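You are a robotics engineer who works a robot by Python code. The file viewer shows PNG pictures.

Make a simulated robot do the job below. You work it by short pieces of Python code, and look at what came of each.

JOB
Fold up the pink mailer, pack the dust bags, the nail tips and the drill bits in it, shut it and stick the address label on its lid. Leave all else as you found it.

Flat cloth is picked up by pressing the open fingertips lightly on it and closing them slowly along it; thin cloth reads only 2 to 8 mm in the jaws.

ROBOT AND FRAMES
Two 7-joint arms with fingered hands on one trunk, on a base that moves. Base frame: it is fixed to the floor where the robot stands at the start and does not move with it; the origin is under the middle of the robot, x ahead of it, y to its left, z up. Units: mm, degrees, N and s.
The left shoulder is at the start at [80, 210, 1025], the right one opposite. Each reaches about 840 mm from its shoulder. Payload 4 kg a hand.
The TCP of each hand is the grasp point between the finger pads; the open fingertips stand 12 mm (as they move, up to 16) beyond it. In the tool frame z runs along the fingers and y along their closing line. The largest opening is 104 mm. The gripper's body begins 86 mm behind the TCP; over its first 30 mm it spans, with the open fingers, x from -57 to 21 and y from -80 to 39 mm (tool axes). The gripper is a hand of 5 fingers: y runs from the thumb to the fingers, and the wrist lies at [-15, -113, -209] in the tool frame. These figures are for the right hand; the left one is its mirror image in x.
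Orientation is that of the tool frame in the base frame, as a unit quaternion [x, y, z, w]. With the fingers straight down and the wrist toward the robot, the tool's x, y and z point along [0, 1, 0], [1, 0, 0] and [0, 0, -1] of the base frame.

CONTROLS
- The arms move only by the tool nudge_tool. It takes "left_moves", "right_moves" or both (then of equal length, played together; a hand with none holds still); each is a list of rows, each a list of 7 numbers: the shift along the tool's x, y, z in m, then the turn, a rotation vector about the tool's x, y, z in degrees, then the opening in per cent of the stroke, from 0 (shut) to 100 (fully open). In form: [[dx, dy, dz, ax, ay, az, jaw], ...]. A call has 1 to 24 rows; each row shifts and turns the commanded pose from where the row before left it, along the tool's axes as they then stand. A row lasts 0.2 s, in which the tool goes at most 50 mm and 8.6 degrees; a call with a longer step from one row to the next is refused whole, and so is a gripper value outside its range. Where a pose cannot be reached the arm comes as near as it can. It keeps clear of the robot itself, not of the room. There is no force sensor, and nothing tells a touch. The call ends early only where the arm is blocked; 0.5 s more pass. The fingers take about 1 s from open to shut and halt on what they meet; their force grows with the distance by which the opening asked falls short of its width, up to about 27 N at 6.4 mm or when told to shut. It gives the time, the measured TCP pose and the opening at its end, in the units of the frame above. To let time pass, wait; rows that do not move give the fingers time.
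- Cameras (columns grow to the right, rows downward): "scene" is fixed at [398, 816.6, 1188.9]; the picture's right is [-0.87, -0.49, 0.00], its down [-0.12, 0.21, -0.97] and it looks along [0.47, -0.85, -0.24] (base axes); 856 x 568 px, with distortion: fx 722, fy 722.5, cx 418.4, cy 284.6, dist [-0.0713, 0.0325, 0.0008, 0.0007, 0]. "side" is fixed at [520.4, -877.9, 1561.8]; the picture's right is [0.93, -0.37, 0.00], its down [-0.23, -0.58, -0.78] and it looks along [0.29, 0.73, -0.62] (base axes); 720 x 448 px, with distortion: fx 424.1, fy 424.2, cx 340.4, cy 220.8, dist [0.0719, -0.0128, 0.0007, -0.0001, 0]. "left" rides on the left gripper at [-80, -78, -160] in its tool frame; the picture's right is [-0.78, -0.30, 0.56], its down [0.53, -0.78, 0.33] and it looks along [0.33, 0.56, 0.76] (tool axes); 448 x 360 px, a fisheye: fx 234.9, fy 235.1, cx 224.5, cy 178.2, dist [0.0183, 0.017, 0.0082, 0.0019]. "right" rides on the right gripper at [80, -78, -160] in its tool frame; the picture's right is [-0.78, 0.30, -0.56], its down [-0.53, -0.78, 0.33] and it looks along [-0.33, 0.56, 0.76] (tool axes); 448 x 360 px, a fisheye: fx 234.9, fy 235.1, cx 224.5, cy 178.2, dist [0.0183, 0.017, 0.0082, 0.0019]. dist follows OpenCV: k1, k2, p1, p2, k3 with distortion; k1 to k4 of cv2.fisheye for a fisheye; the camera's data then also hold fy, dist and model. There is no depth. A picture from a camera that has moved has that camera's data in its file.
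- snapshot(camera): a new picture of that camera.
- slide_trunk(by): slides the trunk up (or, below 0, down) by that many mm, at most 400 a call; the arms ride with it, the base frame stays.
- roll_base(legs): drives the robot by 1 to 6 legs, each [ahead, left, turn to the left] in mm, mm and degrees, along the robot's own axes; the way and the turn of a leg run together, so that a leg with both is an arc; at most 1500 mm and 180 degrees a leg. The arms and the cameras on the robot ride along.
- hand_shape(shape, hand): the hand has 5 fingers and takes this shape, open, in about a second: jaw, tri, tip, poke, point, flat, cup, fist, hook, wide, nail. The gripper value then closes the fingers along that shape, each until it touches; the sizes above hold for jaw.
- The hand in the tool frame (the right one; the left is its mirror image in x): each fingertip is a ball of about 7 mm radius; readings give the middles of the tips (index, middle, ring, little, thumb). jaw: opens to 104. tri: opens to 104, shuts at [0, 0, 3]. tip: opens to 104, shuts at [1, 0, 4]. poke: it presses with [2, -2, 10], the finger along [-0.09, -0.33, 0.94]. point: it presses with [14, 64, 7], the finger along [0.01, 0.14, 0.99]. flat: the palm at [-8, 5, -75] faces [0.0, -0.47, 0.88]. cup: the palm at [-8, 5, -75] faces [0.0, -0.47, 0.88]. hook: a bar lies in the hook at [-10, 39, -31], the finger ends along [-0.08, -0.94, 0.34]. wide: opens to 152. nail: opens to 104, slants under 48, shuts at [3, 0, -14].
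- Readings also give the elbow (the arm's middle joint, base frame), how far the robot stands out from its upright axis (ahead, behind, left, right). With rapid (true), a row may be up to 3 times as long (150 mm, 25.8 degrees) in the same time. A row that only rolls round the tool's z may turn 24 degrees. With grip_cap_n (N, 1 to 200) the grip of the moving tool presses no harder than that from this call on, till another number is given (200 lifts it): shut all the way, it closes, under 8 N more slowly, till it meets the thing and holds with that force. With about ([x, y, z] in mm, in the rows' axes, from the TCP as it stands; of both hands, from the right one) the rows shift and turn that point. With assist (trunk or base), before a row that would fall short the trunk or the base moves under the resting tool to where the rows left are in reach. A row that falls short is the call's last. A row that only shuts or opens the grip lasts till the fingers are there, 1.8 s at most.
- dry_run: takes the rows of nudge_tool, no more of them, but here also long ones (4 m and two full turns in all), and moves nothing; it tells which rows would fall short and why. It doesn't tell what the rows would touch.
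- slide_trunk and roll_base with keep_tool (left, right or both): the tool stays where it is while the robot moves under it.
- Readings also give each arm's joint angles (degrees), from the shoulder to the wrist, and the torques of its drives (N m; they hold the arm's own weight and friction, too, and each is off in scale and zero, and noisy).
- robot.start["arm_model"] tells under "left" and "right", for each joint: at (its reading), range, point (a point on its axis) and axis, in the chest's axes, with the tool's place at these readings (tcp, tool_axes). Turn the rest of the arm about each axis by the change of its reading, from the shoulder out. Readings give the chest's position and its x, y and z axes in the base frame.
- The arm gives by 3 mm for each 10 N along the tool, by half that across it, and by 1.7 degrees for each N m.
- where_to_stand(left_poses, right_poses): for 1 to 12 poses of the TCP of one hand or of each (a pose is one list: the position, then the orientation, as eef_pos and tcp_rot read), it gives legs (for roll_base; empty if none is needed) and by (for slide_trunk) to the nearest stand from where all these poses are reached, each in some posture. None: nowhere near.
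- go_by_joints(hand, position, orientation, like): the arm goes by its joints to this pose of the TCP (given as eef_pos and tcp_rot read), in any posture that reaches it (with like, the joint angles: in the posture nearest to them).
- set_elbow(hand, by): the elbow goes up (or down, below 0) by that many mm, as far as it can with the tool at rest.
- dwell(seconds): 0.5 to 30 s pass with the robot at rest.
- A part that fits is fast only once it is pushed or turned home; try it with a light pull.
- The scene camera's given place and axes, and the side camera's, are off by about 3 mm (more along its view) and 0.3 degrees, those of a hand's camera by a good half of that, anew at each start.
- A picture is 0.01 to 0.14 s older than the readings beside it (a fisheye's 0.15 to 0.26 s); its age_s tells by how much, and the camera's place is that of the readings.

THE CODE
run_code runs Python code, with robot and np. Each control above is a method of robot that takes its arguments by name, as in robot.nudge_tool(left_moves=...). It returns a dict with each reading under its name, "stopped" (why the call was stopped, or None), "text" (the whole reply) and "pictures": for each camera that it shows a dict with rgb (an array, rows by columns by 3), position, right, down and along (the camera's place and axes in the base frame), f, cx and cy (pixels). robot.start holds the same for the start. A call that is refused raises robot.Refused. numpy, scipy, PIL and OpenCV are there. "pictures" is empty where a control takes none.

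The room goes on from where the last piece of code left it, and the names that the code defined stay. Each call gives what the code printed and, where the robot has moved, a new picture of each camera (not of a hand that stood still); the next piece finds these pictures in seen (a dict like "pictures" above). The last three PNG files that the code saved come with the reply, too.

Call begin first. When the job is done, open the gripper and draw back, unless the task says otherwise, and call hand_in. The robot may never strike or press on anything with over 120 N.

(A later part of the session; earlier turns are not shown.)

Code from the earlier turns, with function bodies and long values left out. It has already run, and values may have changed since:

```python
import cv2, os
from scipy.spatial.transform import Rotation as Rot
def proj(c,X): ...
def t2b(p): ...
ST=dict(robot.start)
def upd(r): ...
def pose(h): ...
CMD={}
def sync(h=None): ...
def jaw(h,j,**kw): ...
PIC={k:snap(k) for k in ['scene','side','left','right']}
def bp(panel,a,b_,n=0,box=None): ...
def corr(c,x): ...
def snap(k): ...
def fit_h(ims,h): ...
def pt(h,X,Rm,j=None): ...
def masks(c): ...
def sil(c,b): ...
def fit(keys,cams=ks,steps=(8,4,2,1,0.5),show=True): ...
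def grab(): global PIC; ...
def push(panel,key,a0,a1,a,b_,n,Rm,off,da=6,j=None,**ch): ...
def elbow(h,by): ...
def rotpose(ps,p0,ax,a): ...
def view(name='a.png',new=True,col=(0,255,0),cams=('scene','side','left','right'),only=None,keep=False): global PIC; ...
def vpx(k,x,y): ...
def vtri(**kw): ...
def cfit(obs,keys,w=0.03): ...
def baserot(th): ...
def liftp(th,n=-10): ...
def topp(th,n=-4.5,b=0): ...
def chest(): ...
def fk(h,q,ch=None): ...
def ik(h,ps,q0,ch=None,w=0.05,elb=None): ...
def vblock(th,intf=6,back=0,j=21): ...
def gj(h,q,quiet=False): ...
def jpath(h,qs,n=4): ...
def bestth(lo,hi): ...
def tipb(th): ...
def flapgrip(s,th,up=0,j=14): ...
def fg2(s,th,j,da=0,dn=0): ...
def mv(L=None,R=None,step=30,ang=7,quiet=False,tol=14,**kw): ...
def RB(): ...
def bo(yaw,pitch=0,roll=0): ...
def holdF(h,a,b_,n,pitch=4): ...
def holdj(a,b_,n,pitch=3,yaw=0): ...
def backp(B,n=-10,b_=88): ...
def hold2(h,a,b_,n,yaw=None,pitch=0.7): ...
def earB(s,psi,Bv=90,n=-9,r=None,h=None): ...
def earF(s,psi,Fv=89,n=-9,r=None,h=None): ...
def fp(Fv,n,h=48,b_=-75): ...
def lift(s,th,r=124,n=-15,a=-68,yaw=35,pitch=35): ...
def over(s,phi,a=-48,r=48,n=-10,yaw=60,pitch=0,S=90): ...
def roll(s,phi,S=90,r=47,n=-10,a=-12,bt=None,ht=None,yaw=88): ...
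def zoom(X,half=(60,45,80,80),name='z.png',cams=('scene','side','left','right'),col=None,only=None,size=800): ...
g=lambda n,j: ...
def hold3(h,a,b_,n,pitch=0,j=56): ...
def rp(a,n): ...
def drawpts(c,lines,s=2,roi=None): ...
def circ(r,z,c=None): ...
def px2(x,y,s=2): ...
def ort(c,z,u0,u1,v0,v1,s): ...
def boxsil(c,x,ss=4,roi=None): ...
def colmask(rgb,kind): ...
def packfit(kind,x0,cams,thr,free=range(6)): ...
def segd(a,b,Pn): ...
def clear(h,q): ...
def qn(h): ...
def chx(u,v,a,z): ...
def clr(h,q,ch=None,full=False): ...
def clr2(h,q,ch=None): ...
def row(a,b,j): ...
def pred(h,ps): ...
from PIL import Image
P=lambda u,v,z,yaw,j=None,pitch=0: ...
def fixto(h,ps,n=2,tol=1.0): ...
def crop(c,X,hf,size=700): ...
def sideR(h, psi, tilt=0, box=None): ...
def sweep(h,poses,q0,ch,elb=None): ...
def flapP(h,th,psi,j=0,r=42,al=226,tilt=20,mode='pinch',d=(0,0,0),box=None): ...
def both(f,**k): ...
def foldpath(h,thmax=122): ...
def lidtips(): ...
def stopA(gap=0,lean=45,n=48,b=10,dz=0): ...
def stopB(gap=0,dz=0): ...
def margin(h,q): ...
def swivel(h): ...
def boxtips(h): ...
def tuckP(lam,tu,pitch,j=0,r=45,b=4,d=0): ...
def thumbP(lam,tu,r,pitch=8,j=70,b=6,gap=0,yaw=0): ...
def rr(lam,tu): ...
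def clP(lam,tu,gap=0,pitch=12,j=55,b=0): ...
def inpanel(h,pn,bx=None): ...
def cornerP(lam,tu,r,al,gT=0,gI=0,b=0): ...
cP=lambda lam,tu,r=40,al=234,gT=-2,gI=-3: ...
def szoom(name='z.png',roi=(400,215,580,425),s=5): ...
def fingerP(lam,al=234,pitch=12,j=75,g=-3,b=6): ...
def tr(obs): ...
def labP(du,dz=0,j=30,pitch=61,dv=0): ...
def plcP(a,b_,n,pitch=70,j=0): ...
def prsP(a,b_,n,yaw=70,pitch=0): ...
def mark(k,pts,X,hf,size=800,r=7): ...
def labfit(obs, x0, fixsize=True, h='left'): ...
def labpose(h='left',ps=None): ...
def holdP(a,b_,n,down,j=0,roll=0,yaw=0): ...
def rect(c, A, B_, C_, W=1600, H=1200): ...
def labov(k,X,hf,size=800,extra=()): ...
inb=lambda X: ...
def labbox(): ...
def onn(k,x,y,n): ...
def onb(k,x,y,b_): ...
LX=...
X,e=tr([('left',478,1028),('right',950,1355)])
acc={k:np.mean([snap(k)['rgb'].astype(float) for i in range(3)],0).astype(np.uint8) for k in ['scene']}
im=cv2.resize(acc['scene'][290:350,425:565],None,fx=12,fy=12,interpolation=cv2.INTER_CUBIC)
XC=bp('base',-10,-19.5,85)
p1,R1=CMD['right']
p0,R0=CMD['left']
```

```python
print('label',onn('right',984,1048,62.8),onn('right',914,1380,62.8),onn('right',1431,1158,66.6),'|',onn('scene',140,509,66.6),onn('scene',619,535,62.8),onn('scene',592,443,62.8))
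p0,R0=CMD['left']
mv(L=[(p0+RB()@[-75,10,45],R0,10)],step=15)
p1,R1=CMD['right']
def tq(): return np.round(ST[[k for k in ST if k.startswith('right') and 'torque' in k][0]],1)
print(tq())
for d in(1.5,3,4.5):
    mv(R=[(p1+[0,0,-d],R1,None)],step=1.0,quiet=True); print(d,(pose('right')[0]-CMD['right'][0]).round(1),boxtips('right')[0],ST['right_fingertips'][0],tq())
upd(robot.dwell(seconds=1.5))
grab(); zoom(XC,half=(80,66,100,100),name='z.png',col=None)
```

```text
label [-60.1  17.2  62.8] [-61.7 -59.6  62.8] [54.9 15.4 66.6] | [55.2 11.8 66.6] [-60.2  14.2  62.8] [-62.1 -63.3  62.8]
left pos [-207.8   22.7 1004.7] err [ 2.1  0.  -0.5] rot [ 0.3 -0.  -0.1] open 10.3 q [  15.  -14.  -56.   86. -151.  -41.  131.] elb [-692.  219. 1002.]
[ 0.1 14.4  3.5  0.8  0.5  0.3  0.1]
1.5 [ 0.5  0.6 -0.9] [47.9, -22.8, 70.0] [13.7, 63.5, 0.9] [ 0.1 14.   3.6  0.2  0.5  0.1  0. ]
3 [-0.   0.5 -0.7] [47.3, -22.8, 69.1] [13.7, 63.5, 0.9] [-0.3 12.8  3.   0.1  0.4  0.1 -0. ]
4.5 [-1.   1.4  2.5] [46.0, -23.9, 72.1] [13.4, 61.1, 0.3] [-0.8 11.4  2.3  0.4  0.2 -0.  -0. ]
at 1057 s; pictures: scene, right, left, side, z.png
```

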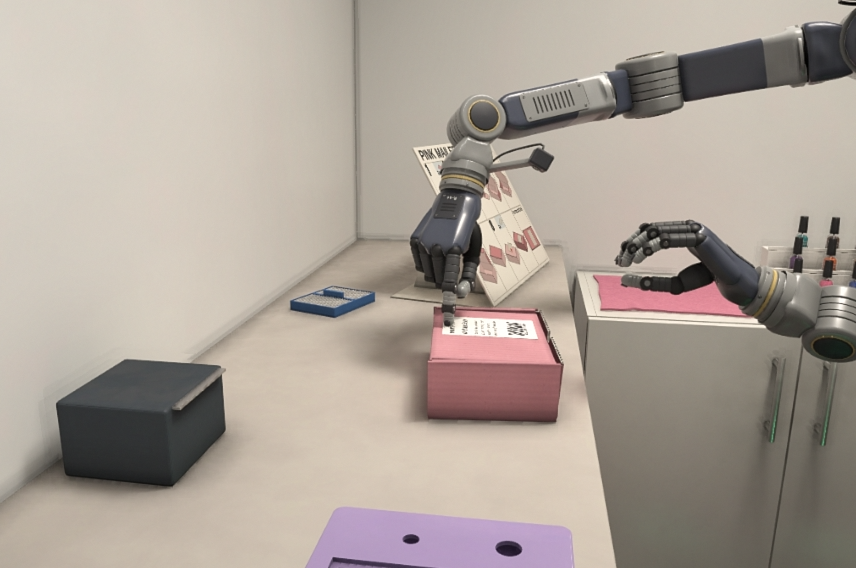

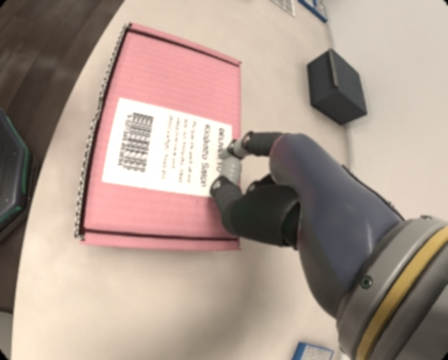

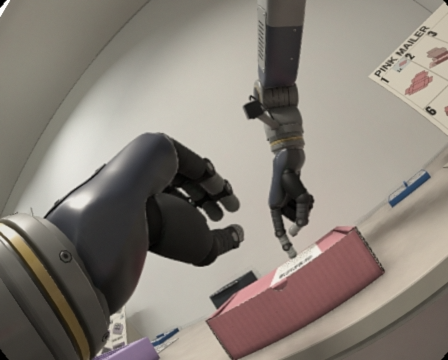

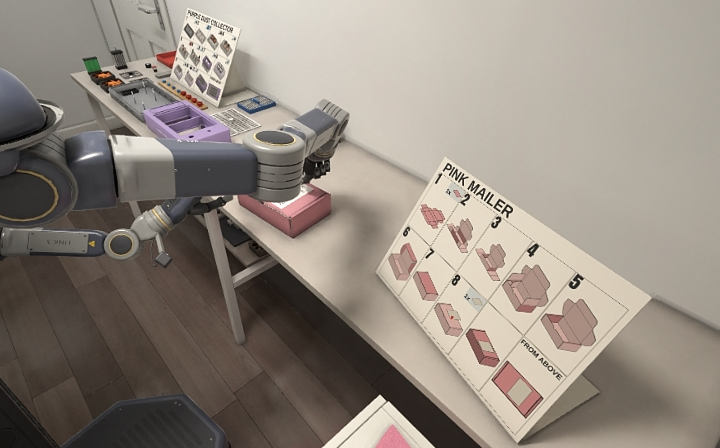

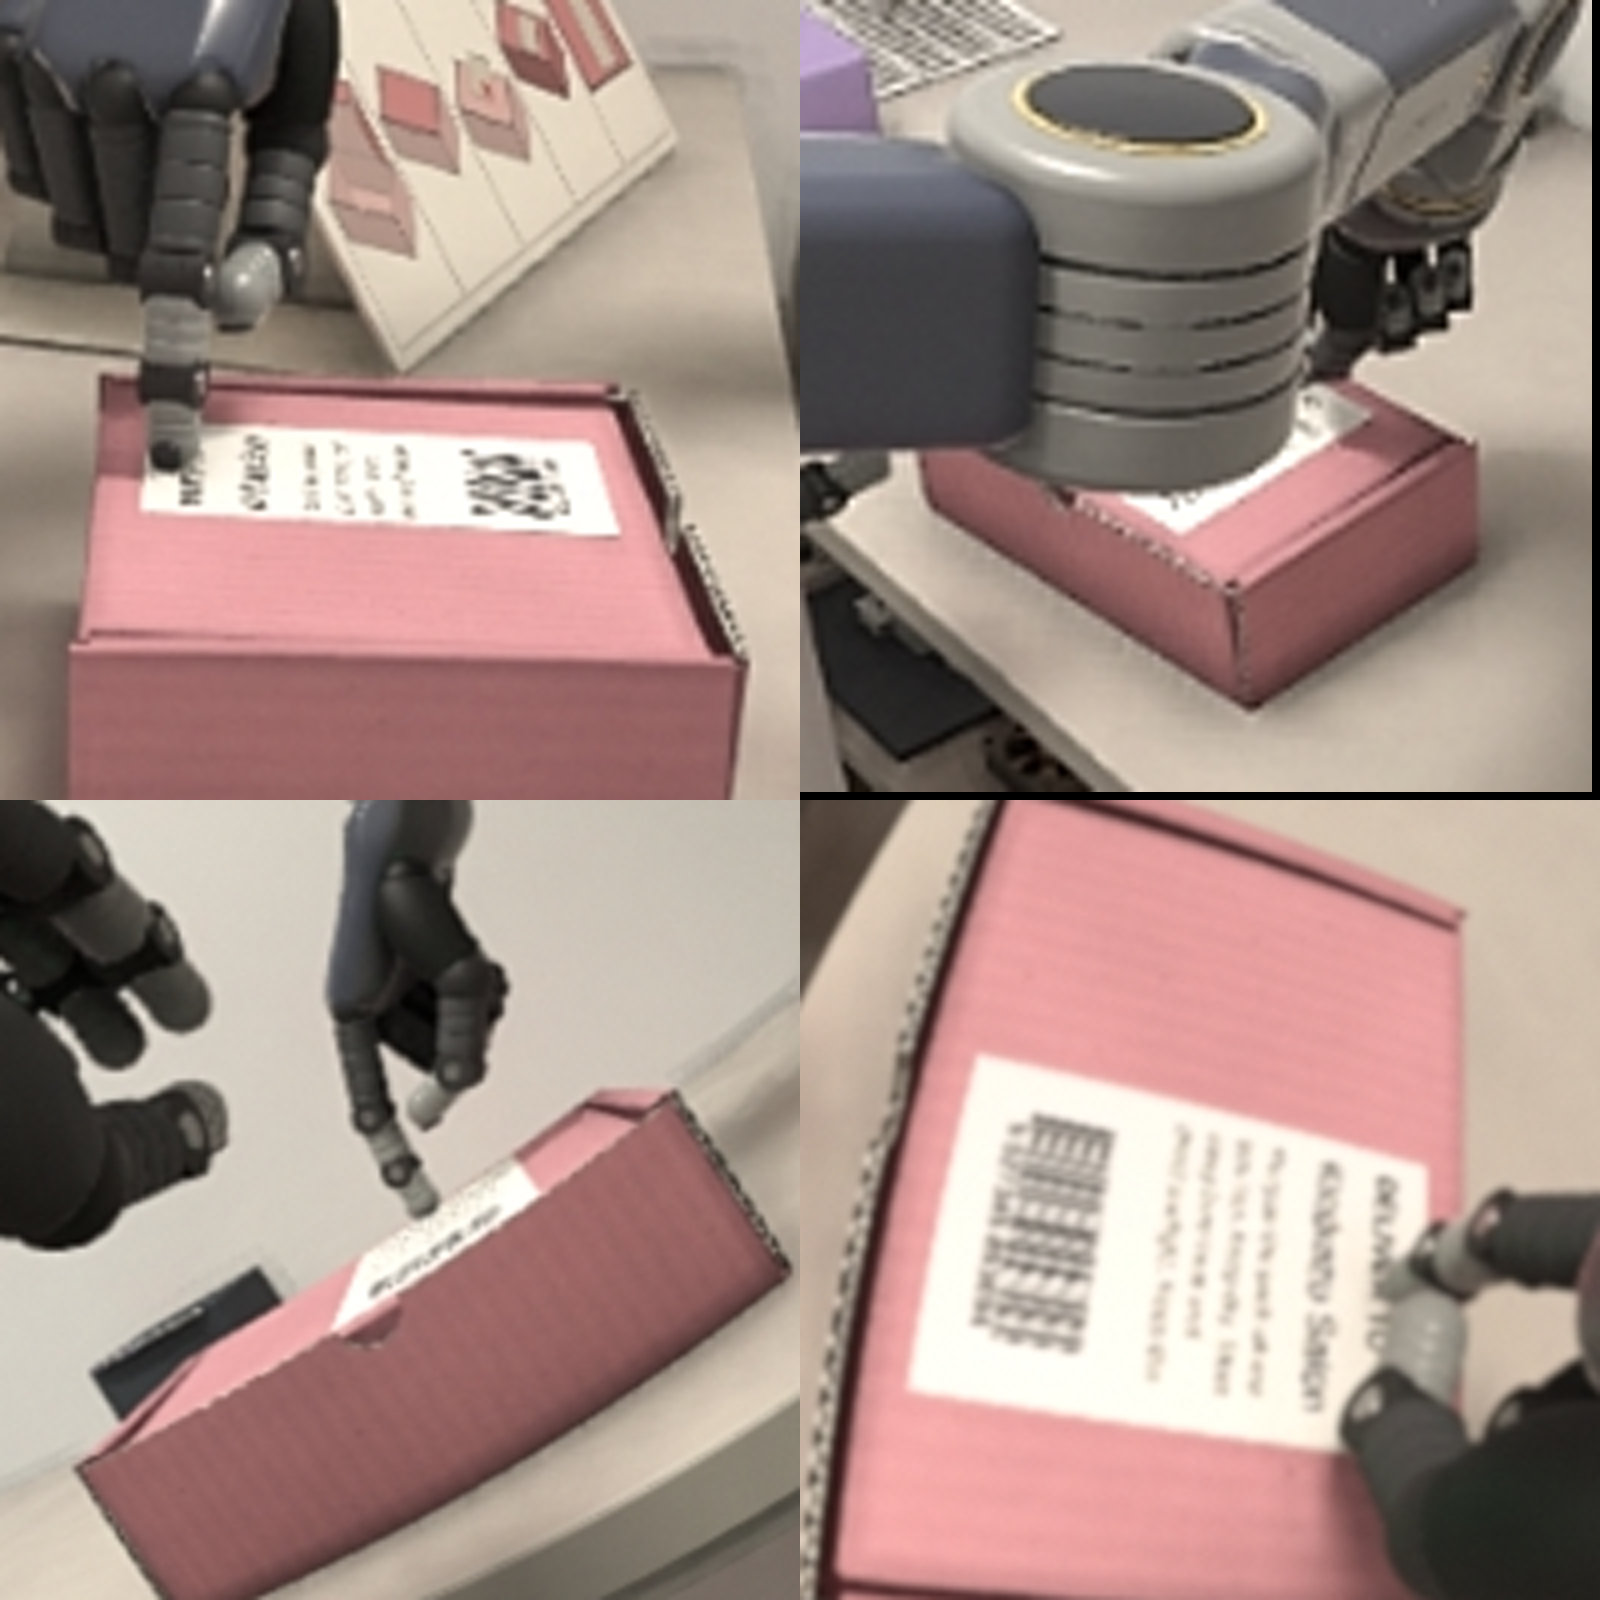

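```python
def jz(h='right'):
    q=qn(h); off=np.array([13.7,63.5,6]); out=[]
    for i in range(7):
        d=np.zeros(7); d[i]=0.1
        a=fk(h,q+d); b=fk(h,q-d); out.append(((a[0]+a[1]@off)-(b[0]+b[1]@off))[2]/np.radians(0.2)/1000)
    return np.array(out)
def force(t0): j=jz(); return round(float(-(tq()-t0)@j/(j@j)),1)
print(jz().round(2)); t0=np.array([0.1,14.4,3.5,0.8,0.5,0.3,0.1]); print(force(t0))
for d in(6,7.5):
    if force(t0)>8: break
    mv(R=[(p1+[0,0,-d],R1,None)],step=1.0,quiet=True); print(d,(pose('right')[0]-CMD['right'][0]).round(1),boxtips('right')[0],ST['right_fingertips'][0],tq(),force(t0))
upd(robot.dwell(seconds=1.0))
mv(R=[(p1+[0,0,12],R1,None)],step=5,quiet=True)
def press(a,b_,F=8,dmax=10,hold=1.0,pic=None):
    ns=66.8+(a-65)*0.035
    mv(R=[prsP(a,b_,ns+20,65,-10)],step=20,quiet=True)
    mv(R=[prsP(a,b_,ns+8,65,-10)],step=5,quiet=True); t0=tq(); log=[]
    for d in np.arange(2,dmax+.1,1.5):
        mv(R=[prsP(a,b_,ns+5.5-d,65,-10)],step=1.5,quiet=True); f=force(t0); log.append((float(d),f,boxtips('right')[0][2]))
        if f>F: break
    upd(robot.dwell(seconds=hold)); print((a,b_),boxtips('right')[0],log)
    if pic: grab(); zoom(XC,half=(80,66,100,100),name=pic,col=None)
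    mv(R=[prsP(a,b_,ns+20,65,-10)],step=6,quiet=True)
press(-2,-24,F=7,dmax=8,pic='z.png')
```

```text
[-0.   0.5  0.3  0.1  0.1  0.1  0. ]
4.7
6 [-1.2  1.9  3.6] [45.7, -23.4, 72.0] [13.4, 61.1, 0.3] [-0.5 11.1  1.7  0.6  0.  -0.2  0. ] 6.3
7.5 [-1.2  1.5  4.9] [45.4, -21.7, 71.8] [14.7, 62.7, 0.4] [-1.1 10.1  1.6  0.6 -0.  -0.  -0. ] 7.7
(-2, -24) [-3.2, -22.6, 70.1] [(2.0, 1.8, 69.3), (3.5, 3.9, 69.1), (5.0, 4.6, 69.2), (6.5, 6.8, 69.8), (8.0, 9.2, 70.1)]
at 1068 s; pictures: scene, right, side, z.png
```

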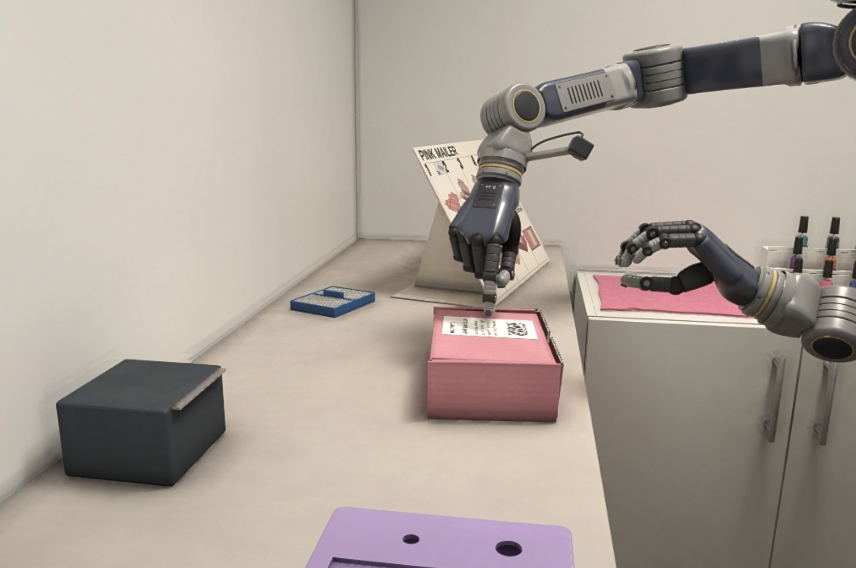

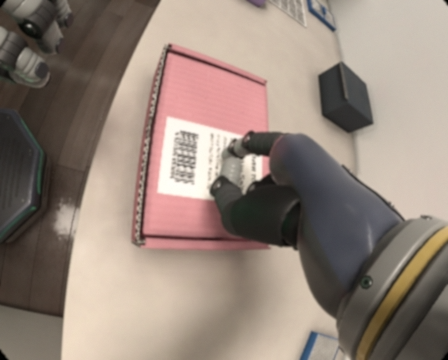

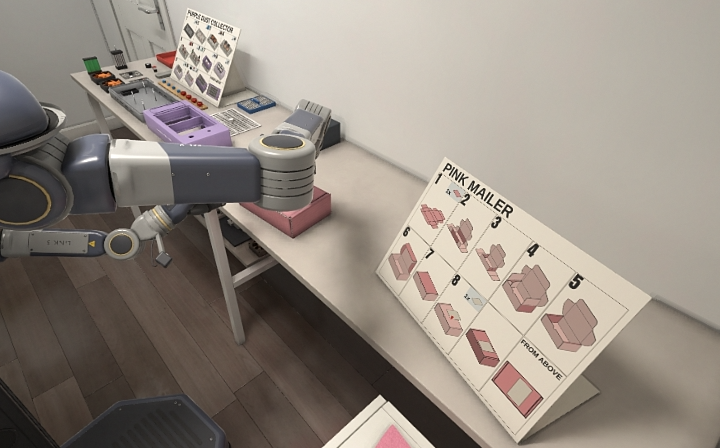

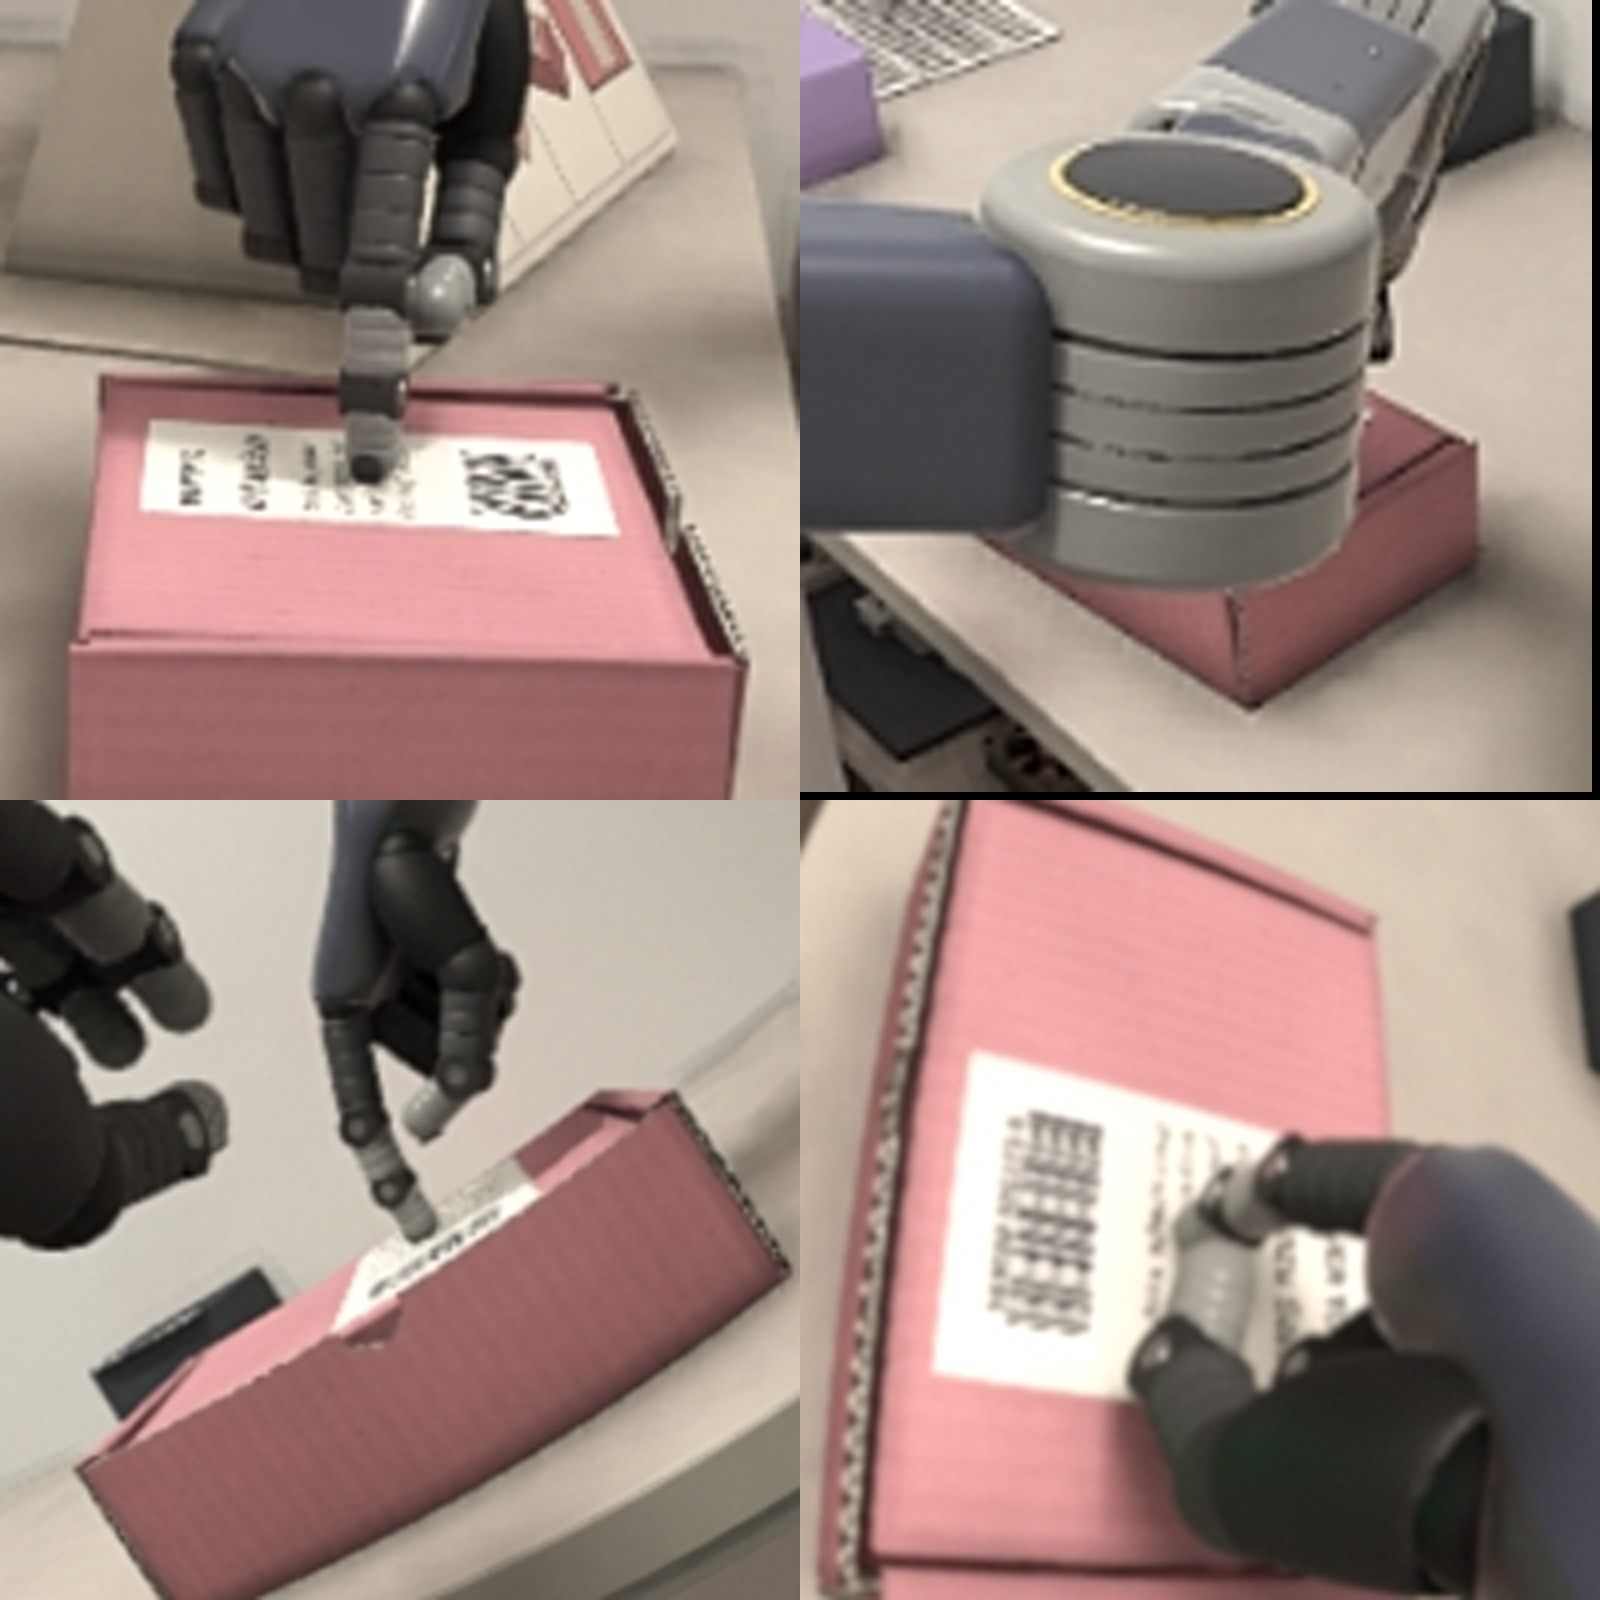

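```python
for a,b_ in[(-48,-24),(-48,2),(-2,2),(44,1),(43,-50),(-3,-50),(-49,-49)]:
    press(a,b_,F=7.5,dmax=8,hold=0.8)
mv(R=[prsP(45,-75,135,65,-10)],step=15)
grab(); zoom(XC,half=(80,66,100,130),name='z.png',col=None)
```

```text
(-48, -24) [-49.1, -23.0, 68.2] [(2.0, 2.2, 70.2), (3.5, 5.0, 68.6), (5.0, 6.4, 68.3), (6.5, 7.6, 68.4)]
(-48, 2) [-47.7, 4.9, 68.1] [(2.0, 1.8, 67.8), (3.5, 4.3, 67.7), (5.0, 6.2, 68.8), (6.5, 8.5, 68.7)]
(-2, 2) [-2.6, 4.7, 69.5] [(2.0, 1.8, 69.9), (3.5, 3.6, 69.9), (5.0, 5.5, 70.6), (6.5, 6.3, 69.0), (8.0, 8.7, 69.2)]
(44, 1) [41.2, 3.0, 72.2] [(2.0, 2.7, 70.9), (3.5, 3.7, 70.5), (5.0, 6.4, 70.8), (6.5, 7.7, 72.3)]
(43, -50) [43.3, -48.4, 72.3] [(2.0, 2.2, 72.2), (3.5, 4.4, 72.2), (5.0, 6.0, 71.3), (6.5, 7.2, 71.4), (8.0, 9.8, 71.3)]
(-3, -50) [-2.9, -47.0, 71.1] [(2.0, 1.9, 70.8), (3.5, 4.6, 70.3), (5.0, 6.3, 70.8), (6.5, 8.3, 71.1)]
(-49, -49) [-48.5, -46.6, 68.8] [(2.0, 2.9, 68.9), (3.5, 4.8, 68.9), (5.0, 6.5, 68.1), (6.5, 8.5, 67.9)]
right pos [   1.3  -75.4 1011.4] err [-0.3  2.4  2.3] rot [-0.1 -0.   0.2] open 0.3 q [ 30.  86. -95.  47. 111. -66. -51.] elb [-272. -298. 1270.]
at 1118 s; pictures: scene, right, side, z.png
```

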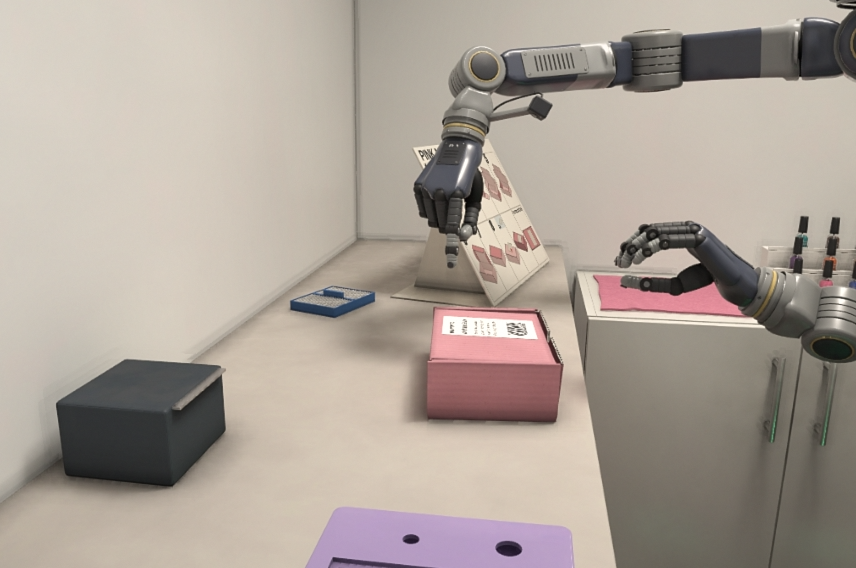

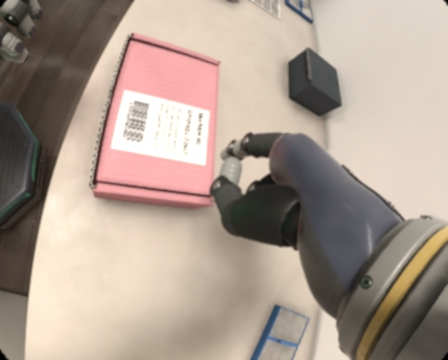

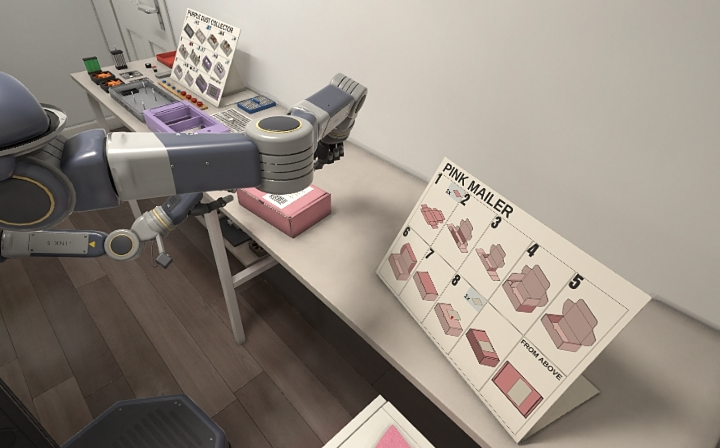

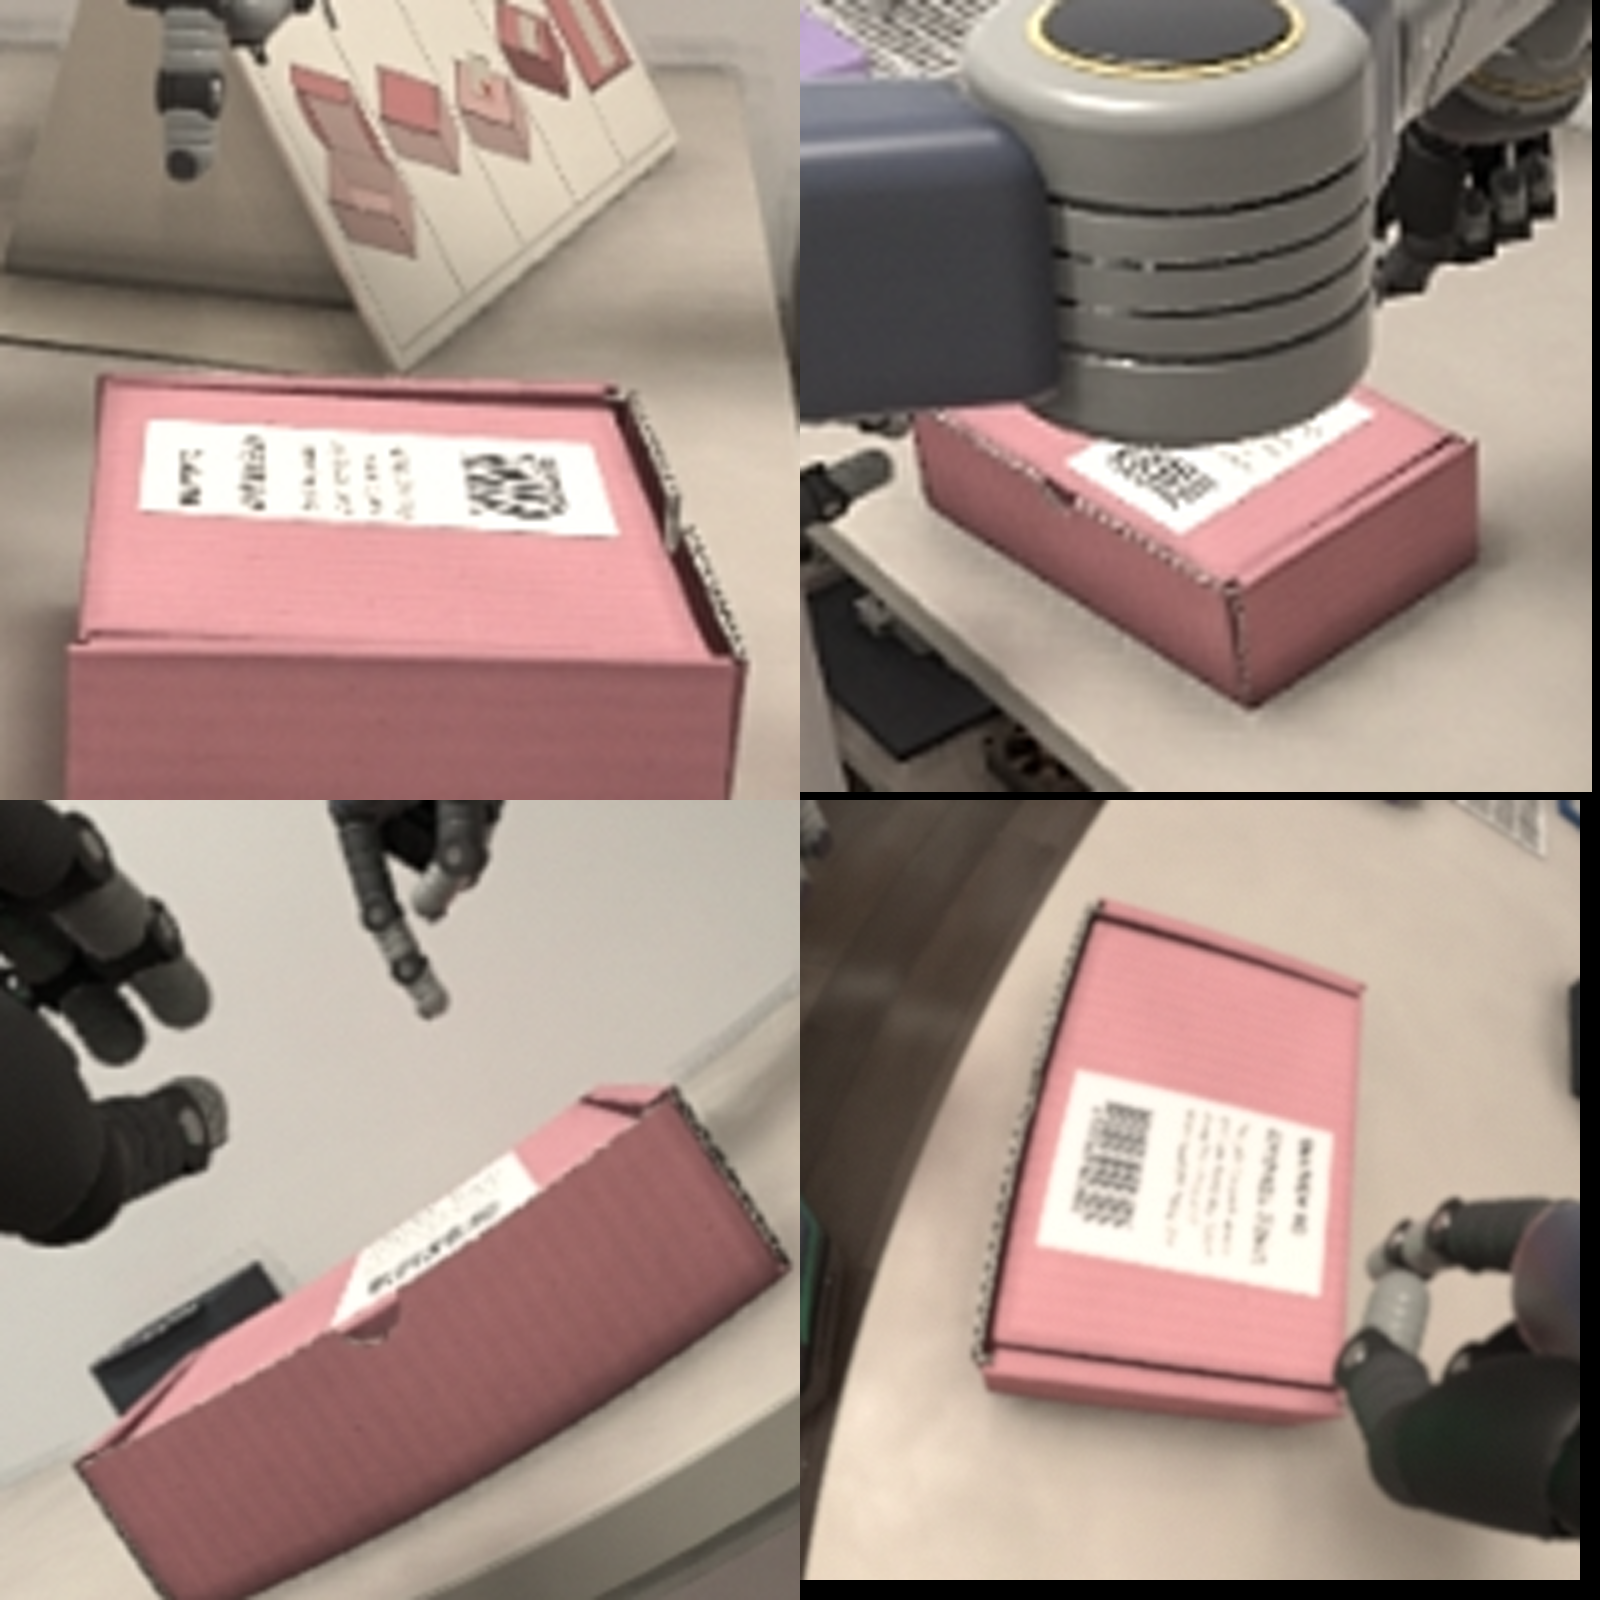

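```python
def labrel():
    out={}
    for k in('scene','right'):
        c=PIC[k]; a,b_=np.meshgrid(np.arange(90,-90,-0.25),np.arange(130,-130,-0.25),indexing='ij')
        n=66.8+(a-65)*0.035; X=bp('base',0,0,0)+np.stack([a,b_,n],-1)@RB().T
        uv=proj(c,t2b(X.reshape(-1,3))).reshape(*a.shape,2).astype(np.float32); out[k]=cv2.remap(c['rgb'],uv[...,0],uv[...,1],cv2.INTER_CUBIC)
    return out
B4=labrel()
ns=66.8+(-2-65)*0.035
mv(R=[prsP(-2,-30,ns+20,65,-10)],step=20,quiet=True)
mv(R=[prsP(-2,-30,ns+8,65,-10)],step=5,quiet=True); t0=tq()
mv(R=[prsP(-2,-30,ns+3.5,65,-10)],step=1.5,quiet=True); print(force(t0),boxtips('right')[0])
mv(R=[prsP(-2,-20,ns+3.5,65,-10)],step=1.0,quiet=True); print(force(t0),boxtips('right')[0])
mv(R=[prsP(-2,-20,ns+20,65,-10)],step=5,quiet=True)
mv(R=[prsP(45,-75,135,65,-10)],step=15)
grab(); AF=labrel()
ims=[B4['scene'].copy(),AF['scene'].copy(),B4['right'].copy(),AF['right'].copy()]
for im in ims:
    for b_ in(110,15,-61,-110): x=int((130-b_)*4); im[:,x]=(0,255,0)
Image.fromarray(np.vstack([np.hstack(ims[0::2]),np.hstack(ims[1::2])])).save('z.png')
```

```text
1.5 [-2.1, -26.4, 71.8]
2.5 [-1.8, -14.9, 69.3]
right pos [   0.6  -73.3 1010.5] err [-1.   4.6  1.4] rot [-0.1  0.1  0.3] open 0.3 q [ 30.  85. -92.  46. 108. -67. -51.] elb [-270. -300. 1263.]
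at 1127 s; pictures: scene, side
```

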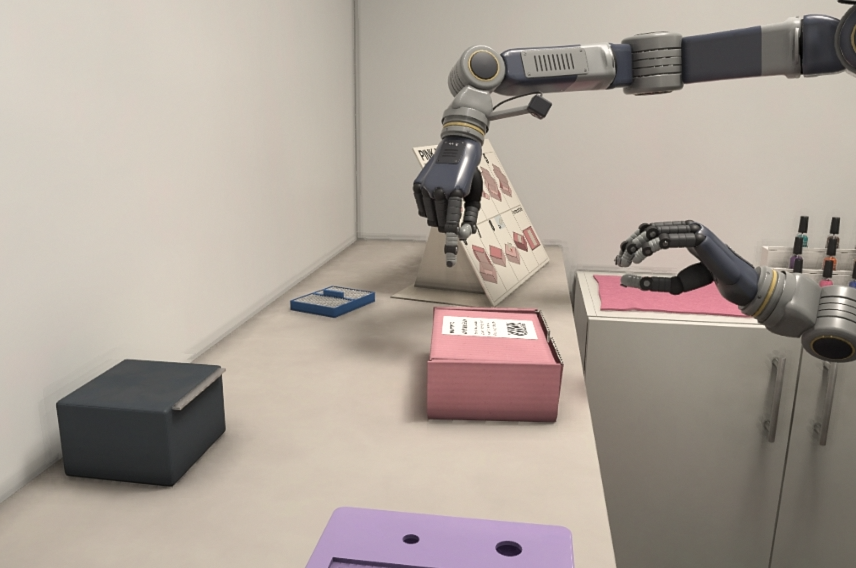

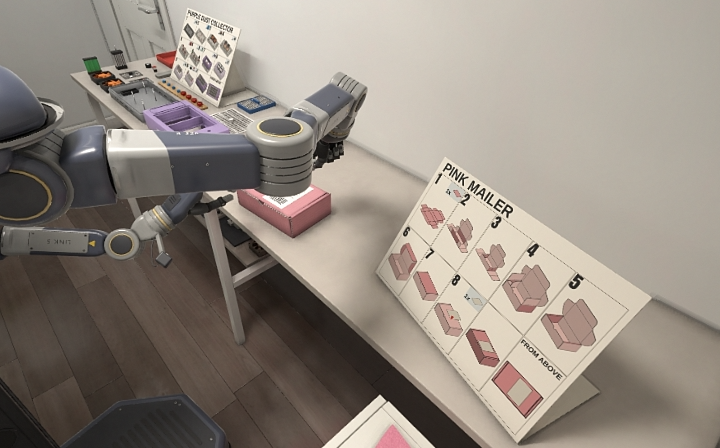

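```python
big=np.vstack([np.hstack(ims[0::2]),np.hstack(ims[1::2])]); print(big.shape)
Image.fromarray(cv2.resize(big,None,fx=0.8,fy=0.8,interpolation=cv2.INTER_AREA)).save('cmp.png')
def edges(im):
    g=im[...,1].astype(float); row=g[int((90-25)*4):int((90-18)*4)].mean(0); thr=(np.percentile(row,90)+np.median(row))/2
    i=np.where(row>thr)[0]; i=i[(i>350)&(i<850)]; return round(130-i.min()/4,1),round(130-i.max()/4,1)
for k in('scene','right'): print(k,edges(B4[k]),edges(AF[k]))
```

```text
(1440, 2080, 3)
scene (np.float64(12.8), np.float64(-66.0)) (np.float64(12.8), np.float64(-66.0))
right (np.float64(17.0), np.float64(-60.5)) (np.float64(17.5), np.float64(-60.2))
at 1127 s; pictures: cmp.png
```

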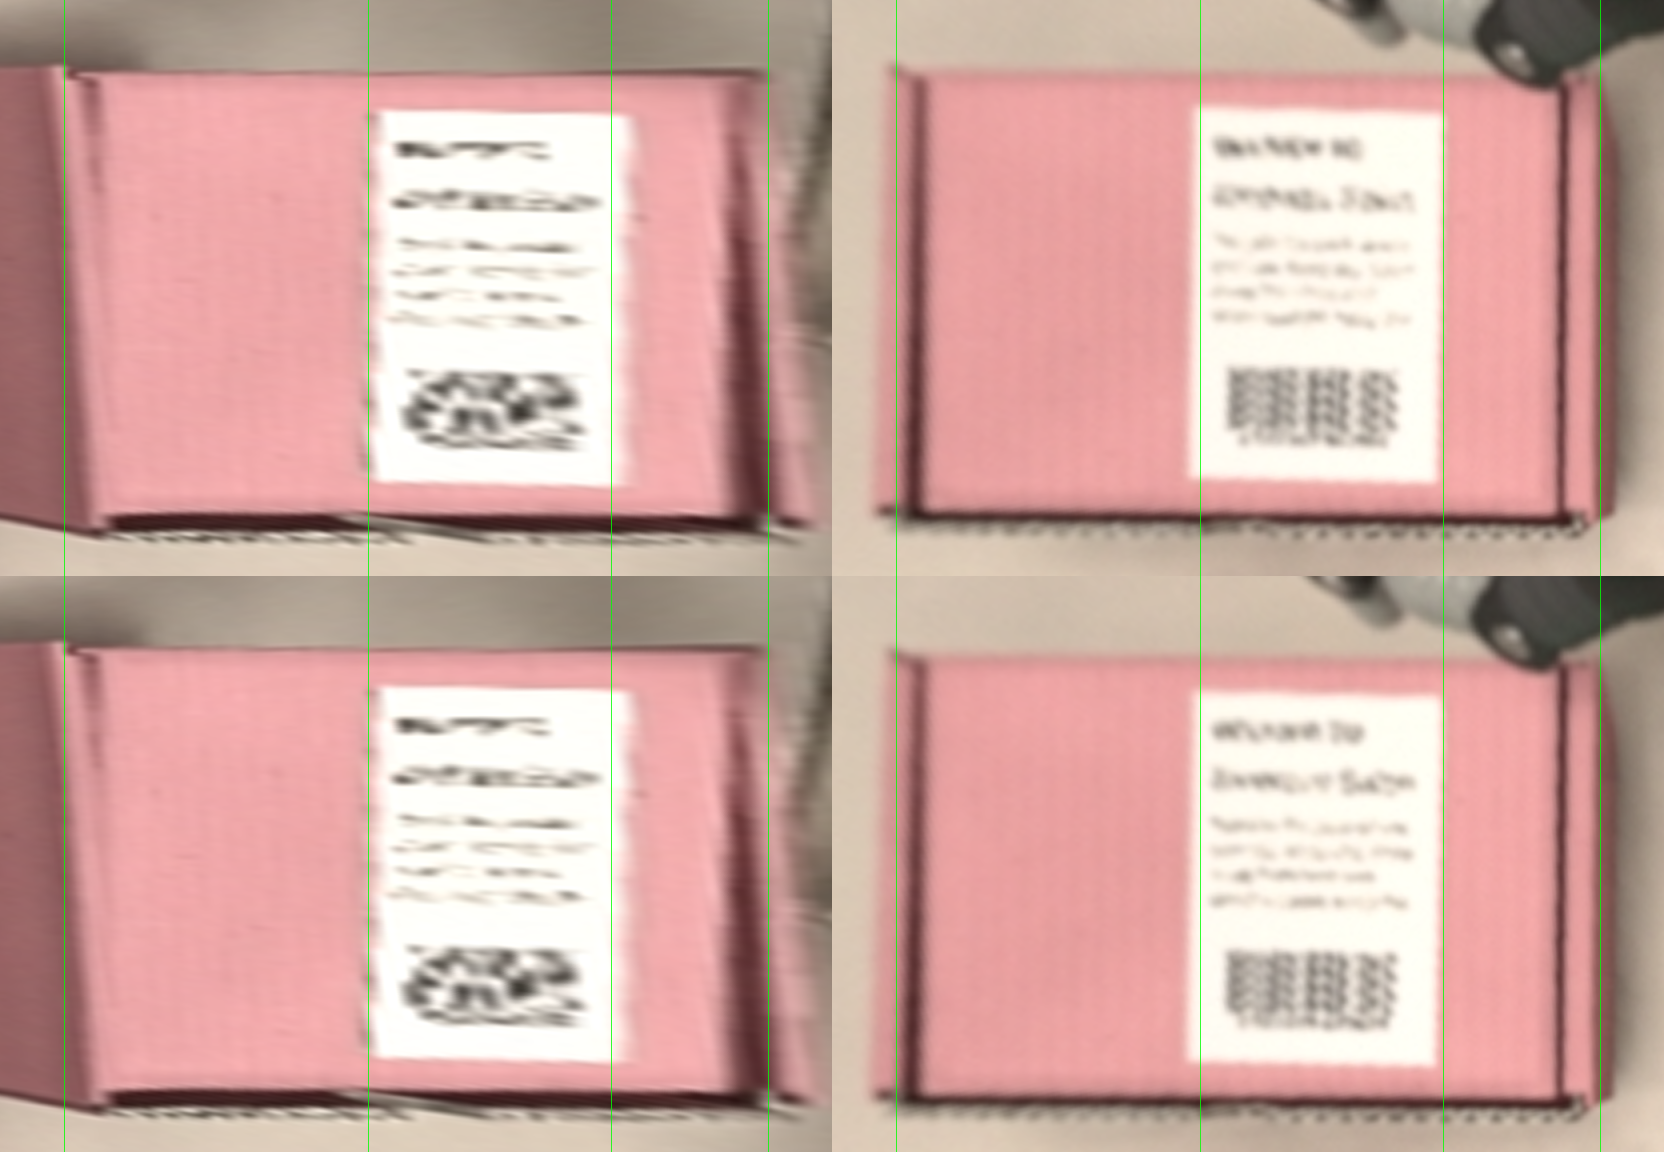

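```python
sync('right'); B4=AF
mv(R=[prsP(-2,-30,ns+20,65,-10)],step=20,quiet=True)
mv(R=[prsP(-2,-30,ns+8,65,-10)],step=5,quiet=True); t0=tq()
for d in(2,3.5,5):
    mv(R=[prsP(-2,-30,ns+5.5-d,65,-10)],step=1.5,quiet=True); f=force(t0); print(d,f,boxtips('right')[0])
    if f>4.2: break
grab(); zoom(XC,half=(80,66,100,100),name='r0.png',col=None)
mv(R=[prsP(-2,-20,ns+5.5-d,65,-10)],step=1.0,quiet=True); print(force(t0),boxtips('right')[0])
mv(R=[prsP(-2,-20,ns+20,65,-10)],step=5,quiet=True)
mv(R=[prsP(45,-75,135,65,-10)],step=15)
grab(); AF=labrel()
ims=[B4['scene'].copy(),AF['scene'].copy(),B4['right'].copy(),AF['right'].copy()]
for im in ims:
    for b_ in(110,15,-61,-110): x=int((130-b_)*4); im[:,x:x+2]=(0,255,0)
big=np.vstack([np.hstack(ims[0::2]),np.hstack(ims[1::2])])
Image.fromarray(cv2.resize(big,None,fx=0.8,fy=0.8,interpolation=cv2.INTER_AREA)).save('cmp.png')
for k in('scene','right'): print(k,edges(B4[k]),edges(AF[k]))
```

```text
2 2.2 [0.7, -31.4, 70.7]
3.5 2.7 [0.5, -29.4, 71.3]
5 5.4 [0.4, -28.7, 71.5]
4.8 [1.4, -19.5, 68.1]
right pos [   3.2  -78.4 1008.1] err [ 1.6 -0.5 -1. ] rot [ 0.1  0.1 -0.2] open 0.0 q [ 30.  86. -94.  46. 110. -66. -51.] elb [-269. -300. 1267.]
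scene (np.float64(12.8), np.float64(-66.0)) (np.float64(12.8), np.float64(-65.8))
right (np.float64(17.5), np.float64(-60.2)) (np.float64(15.8), np.float64(-62.2))
at 1136 s; pictures: scene, right, side, r0.png, cmp.png
```

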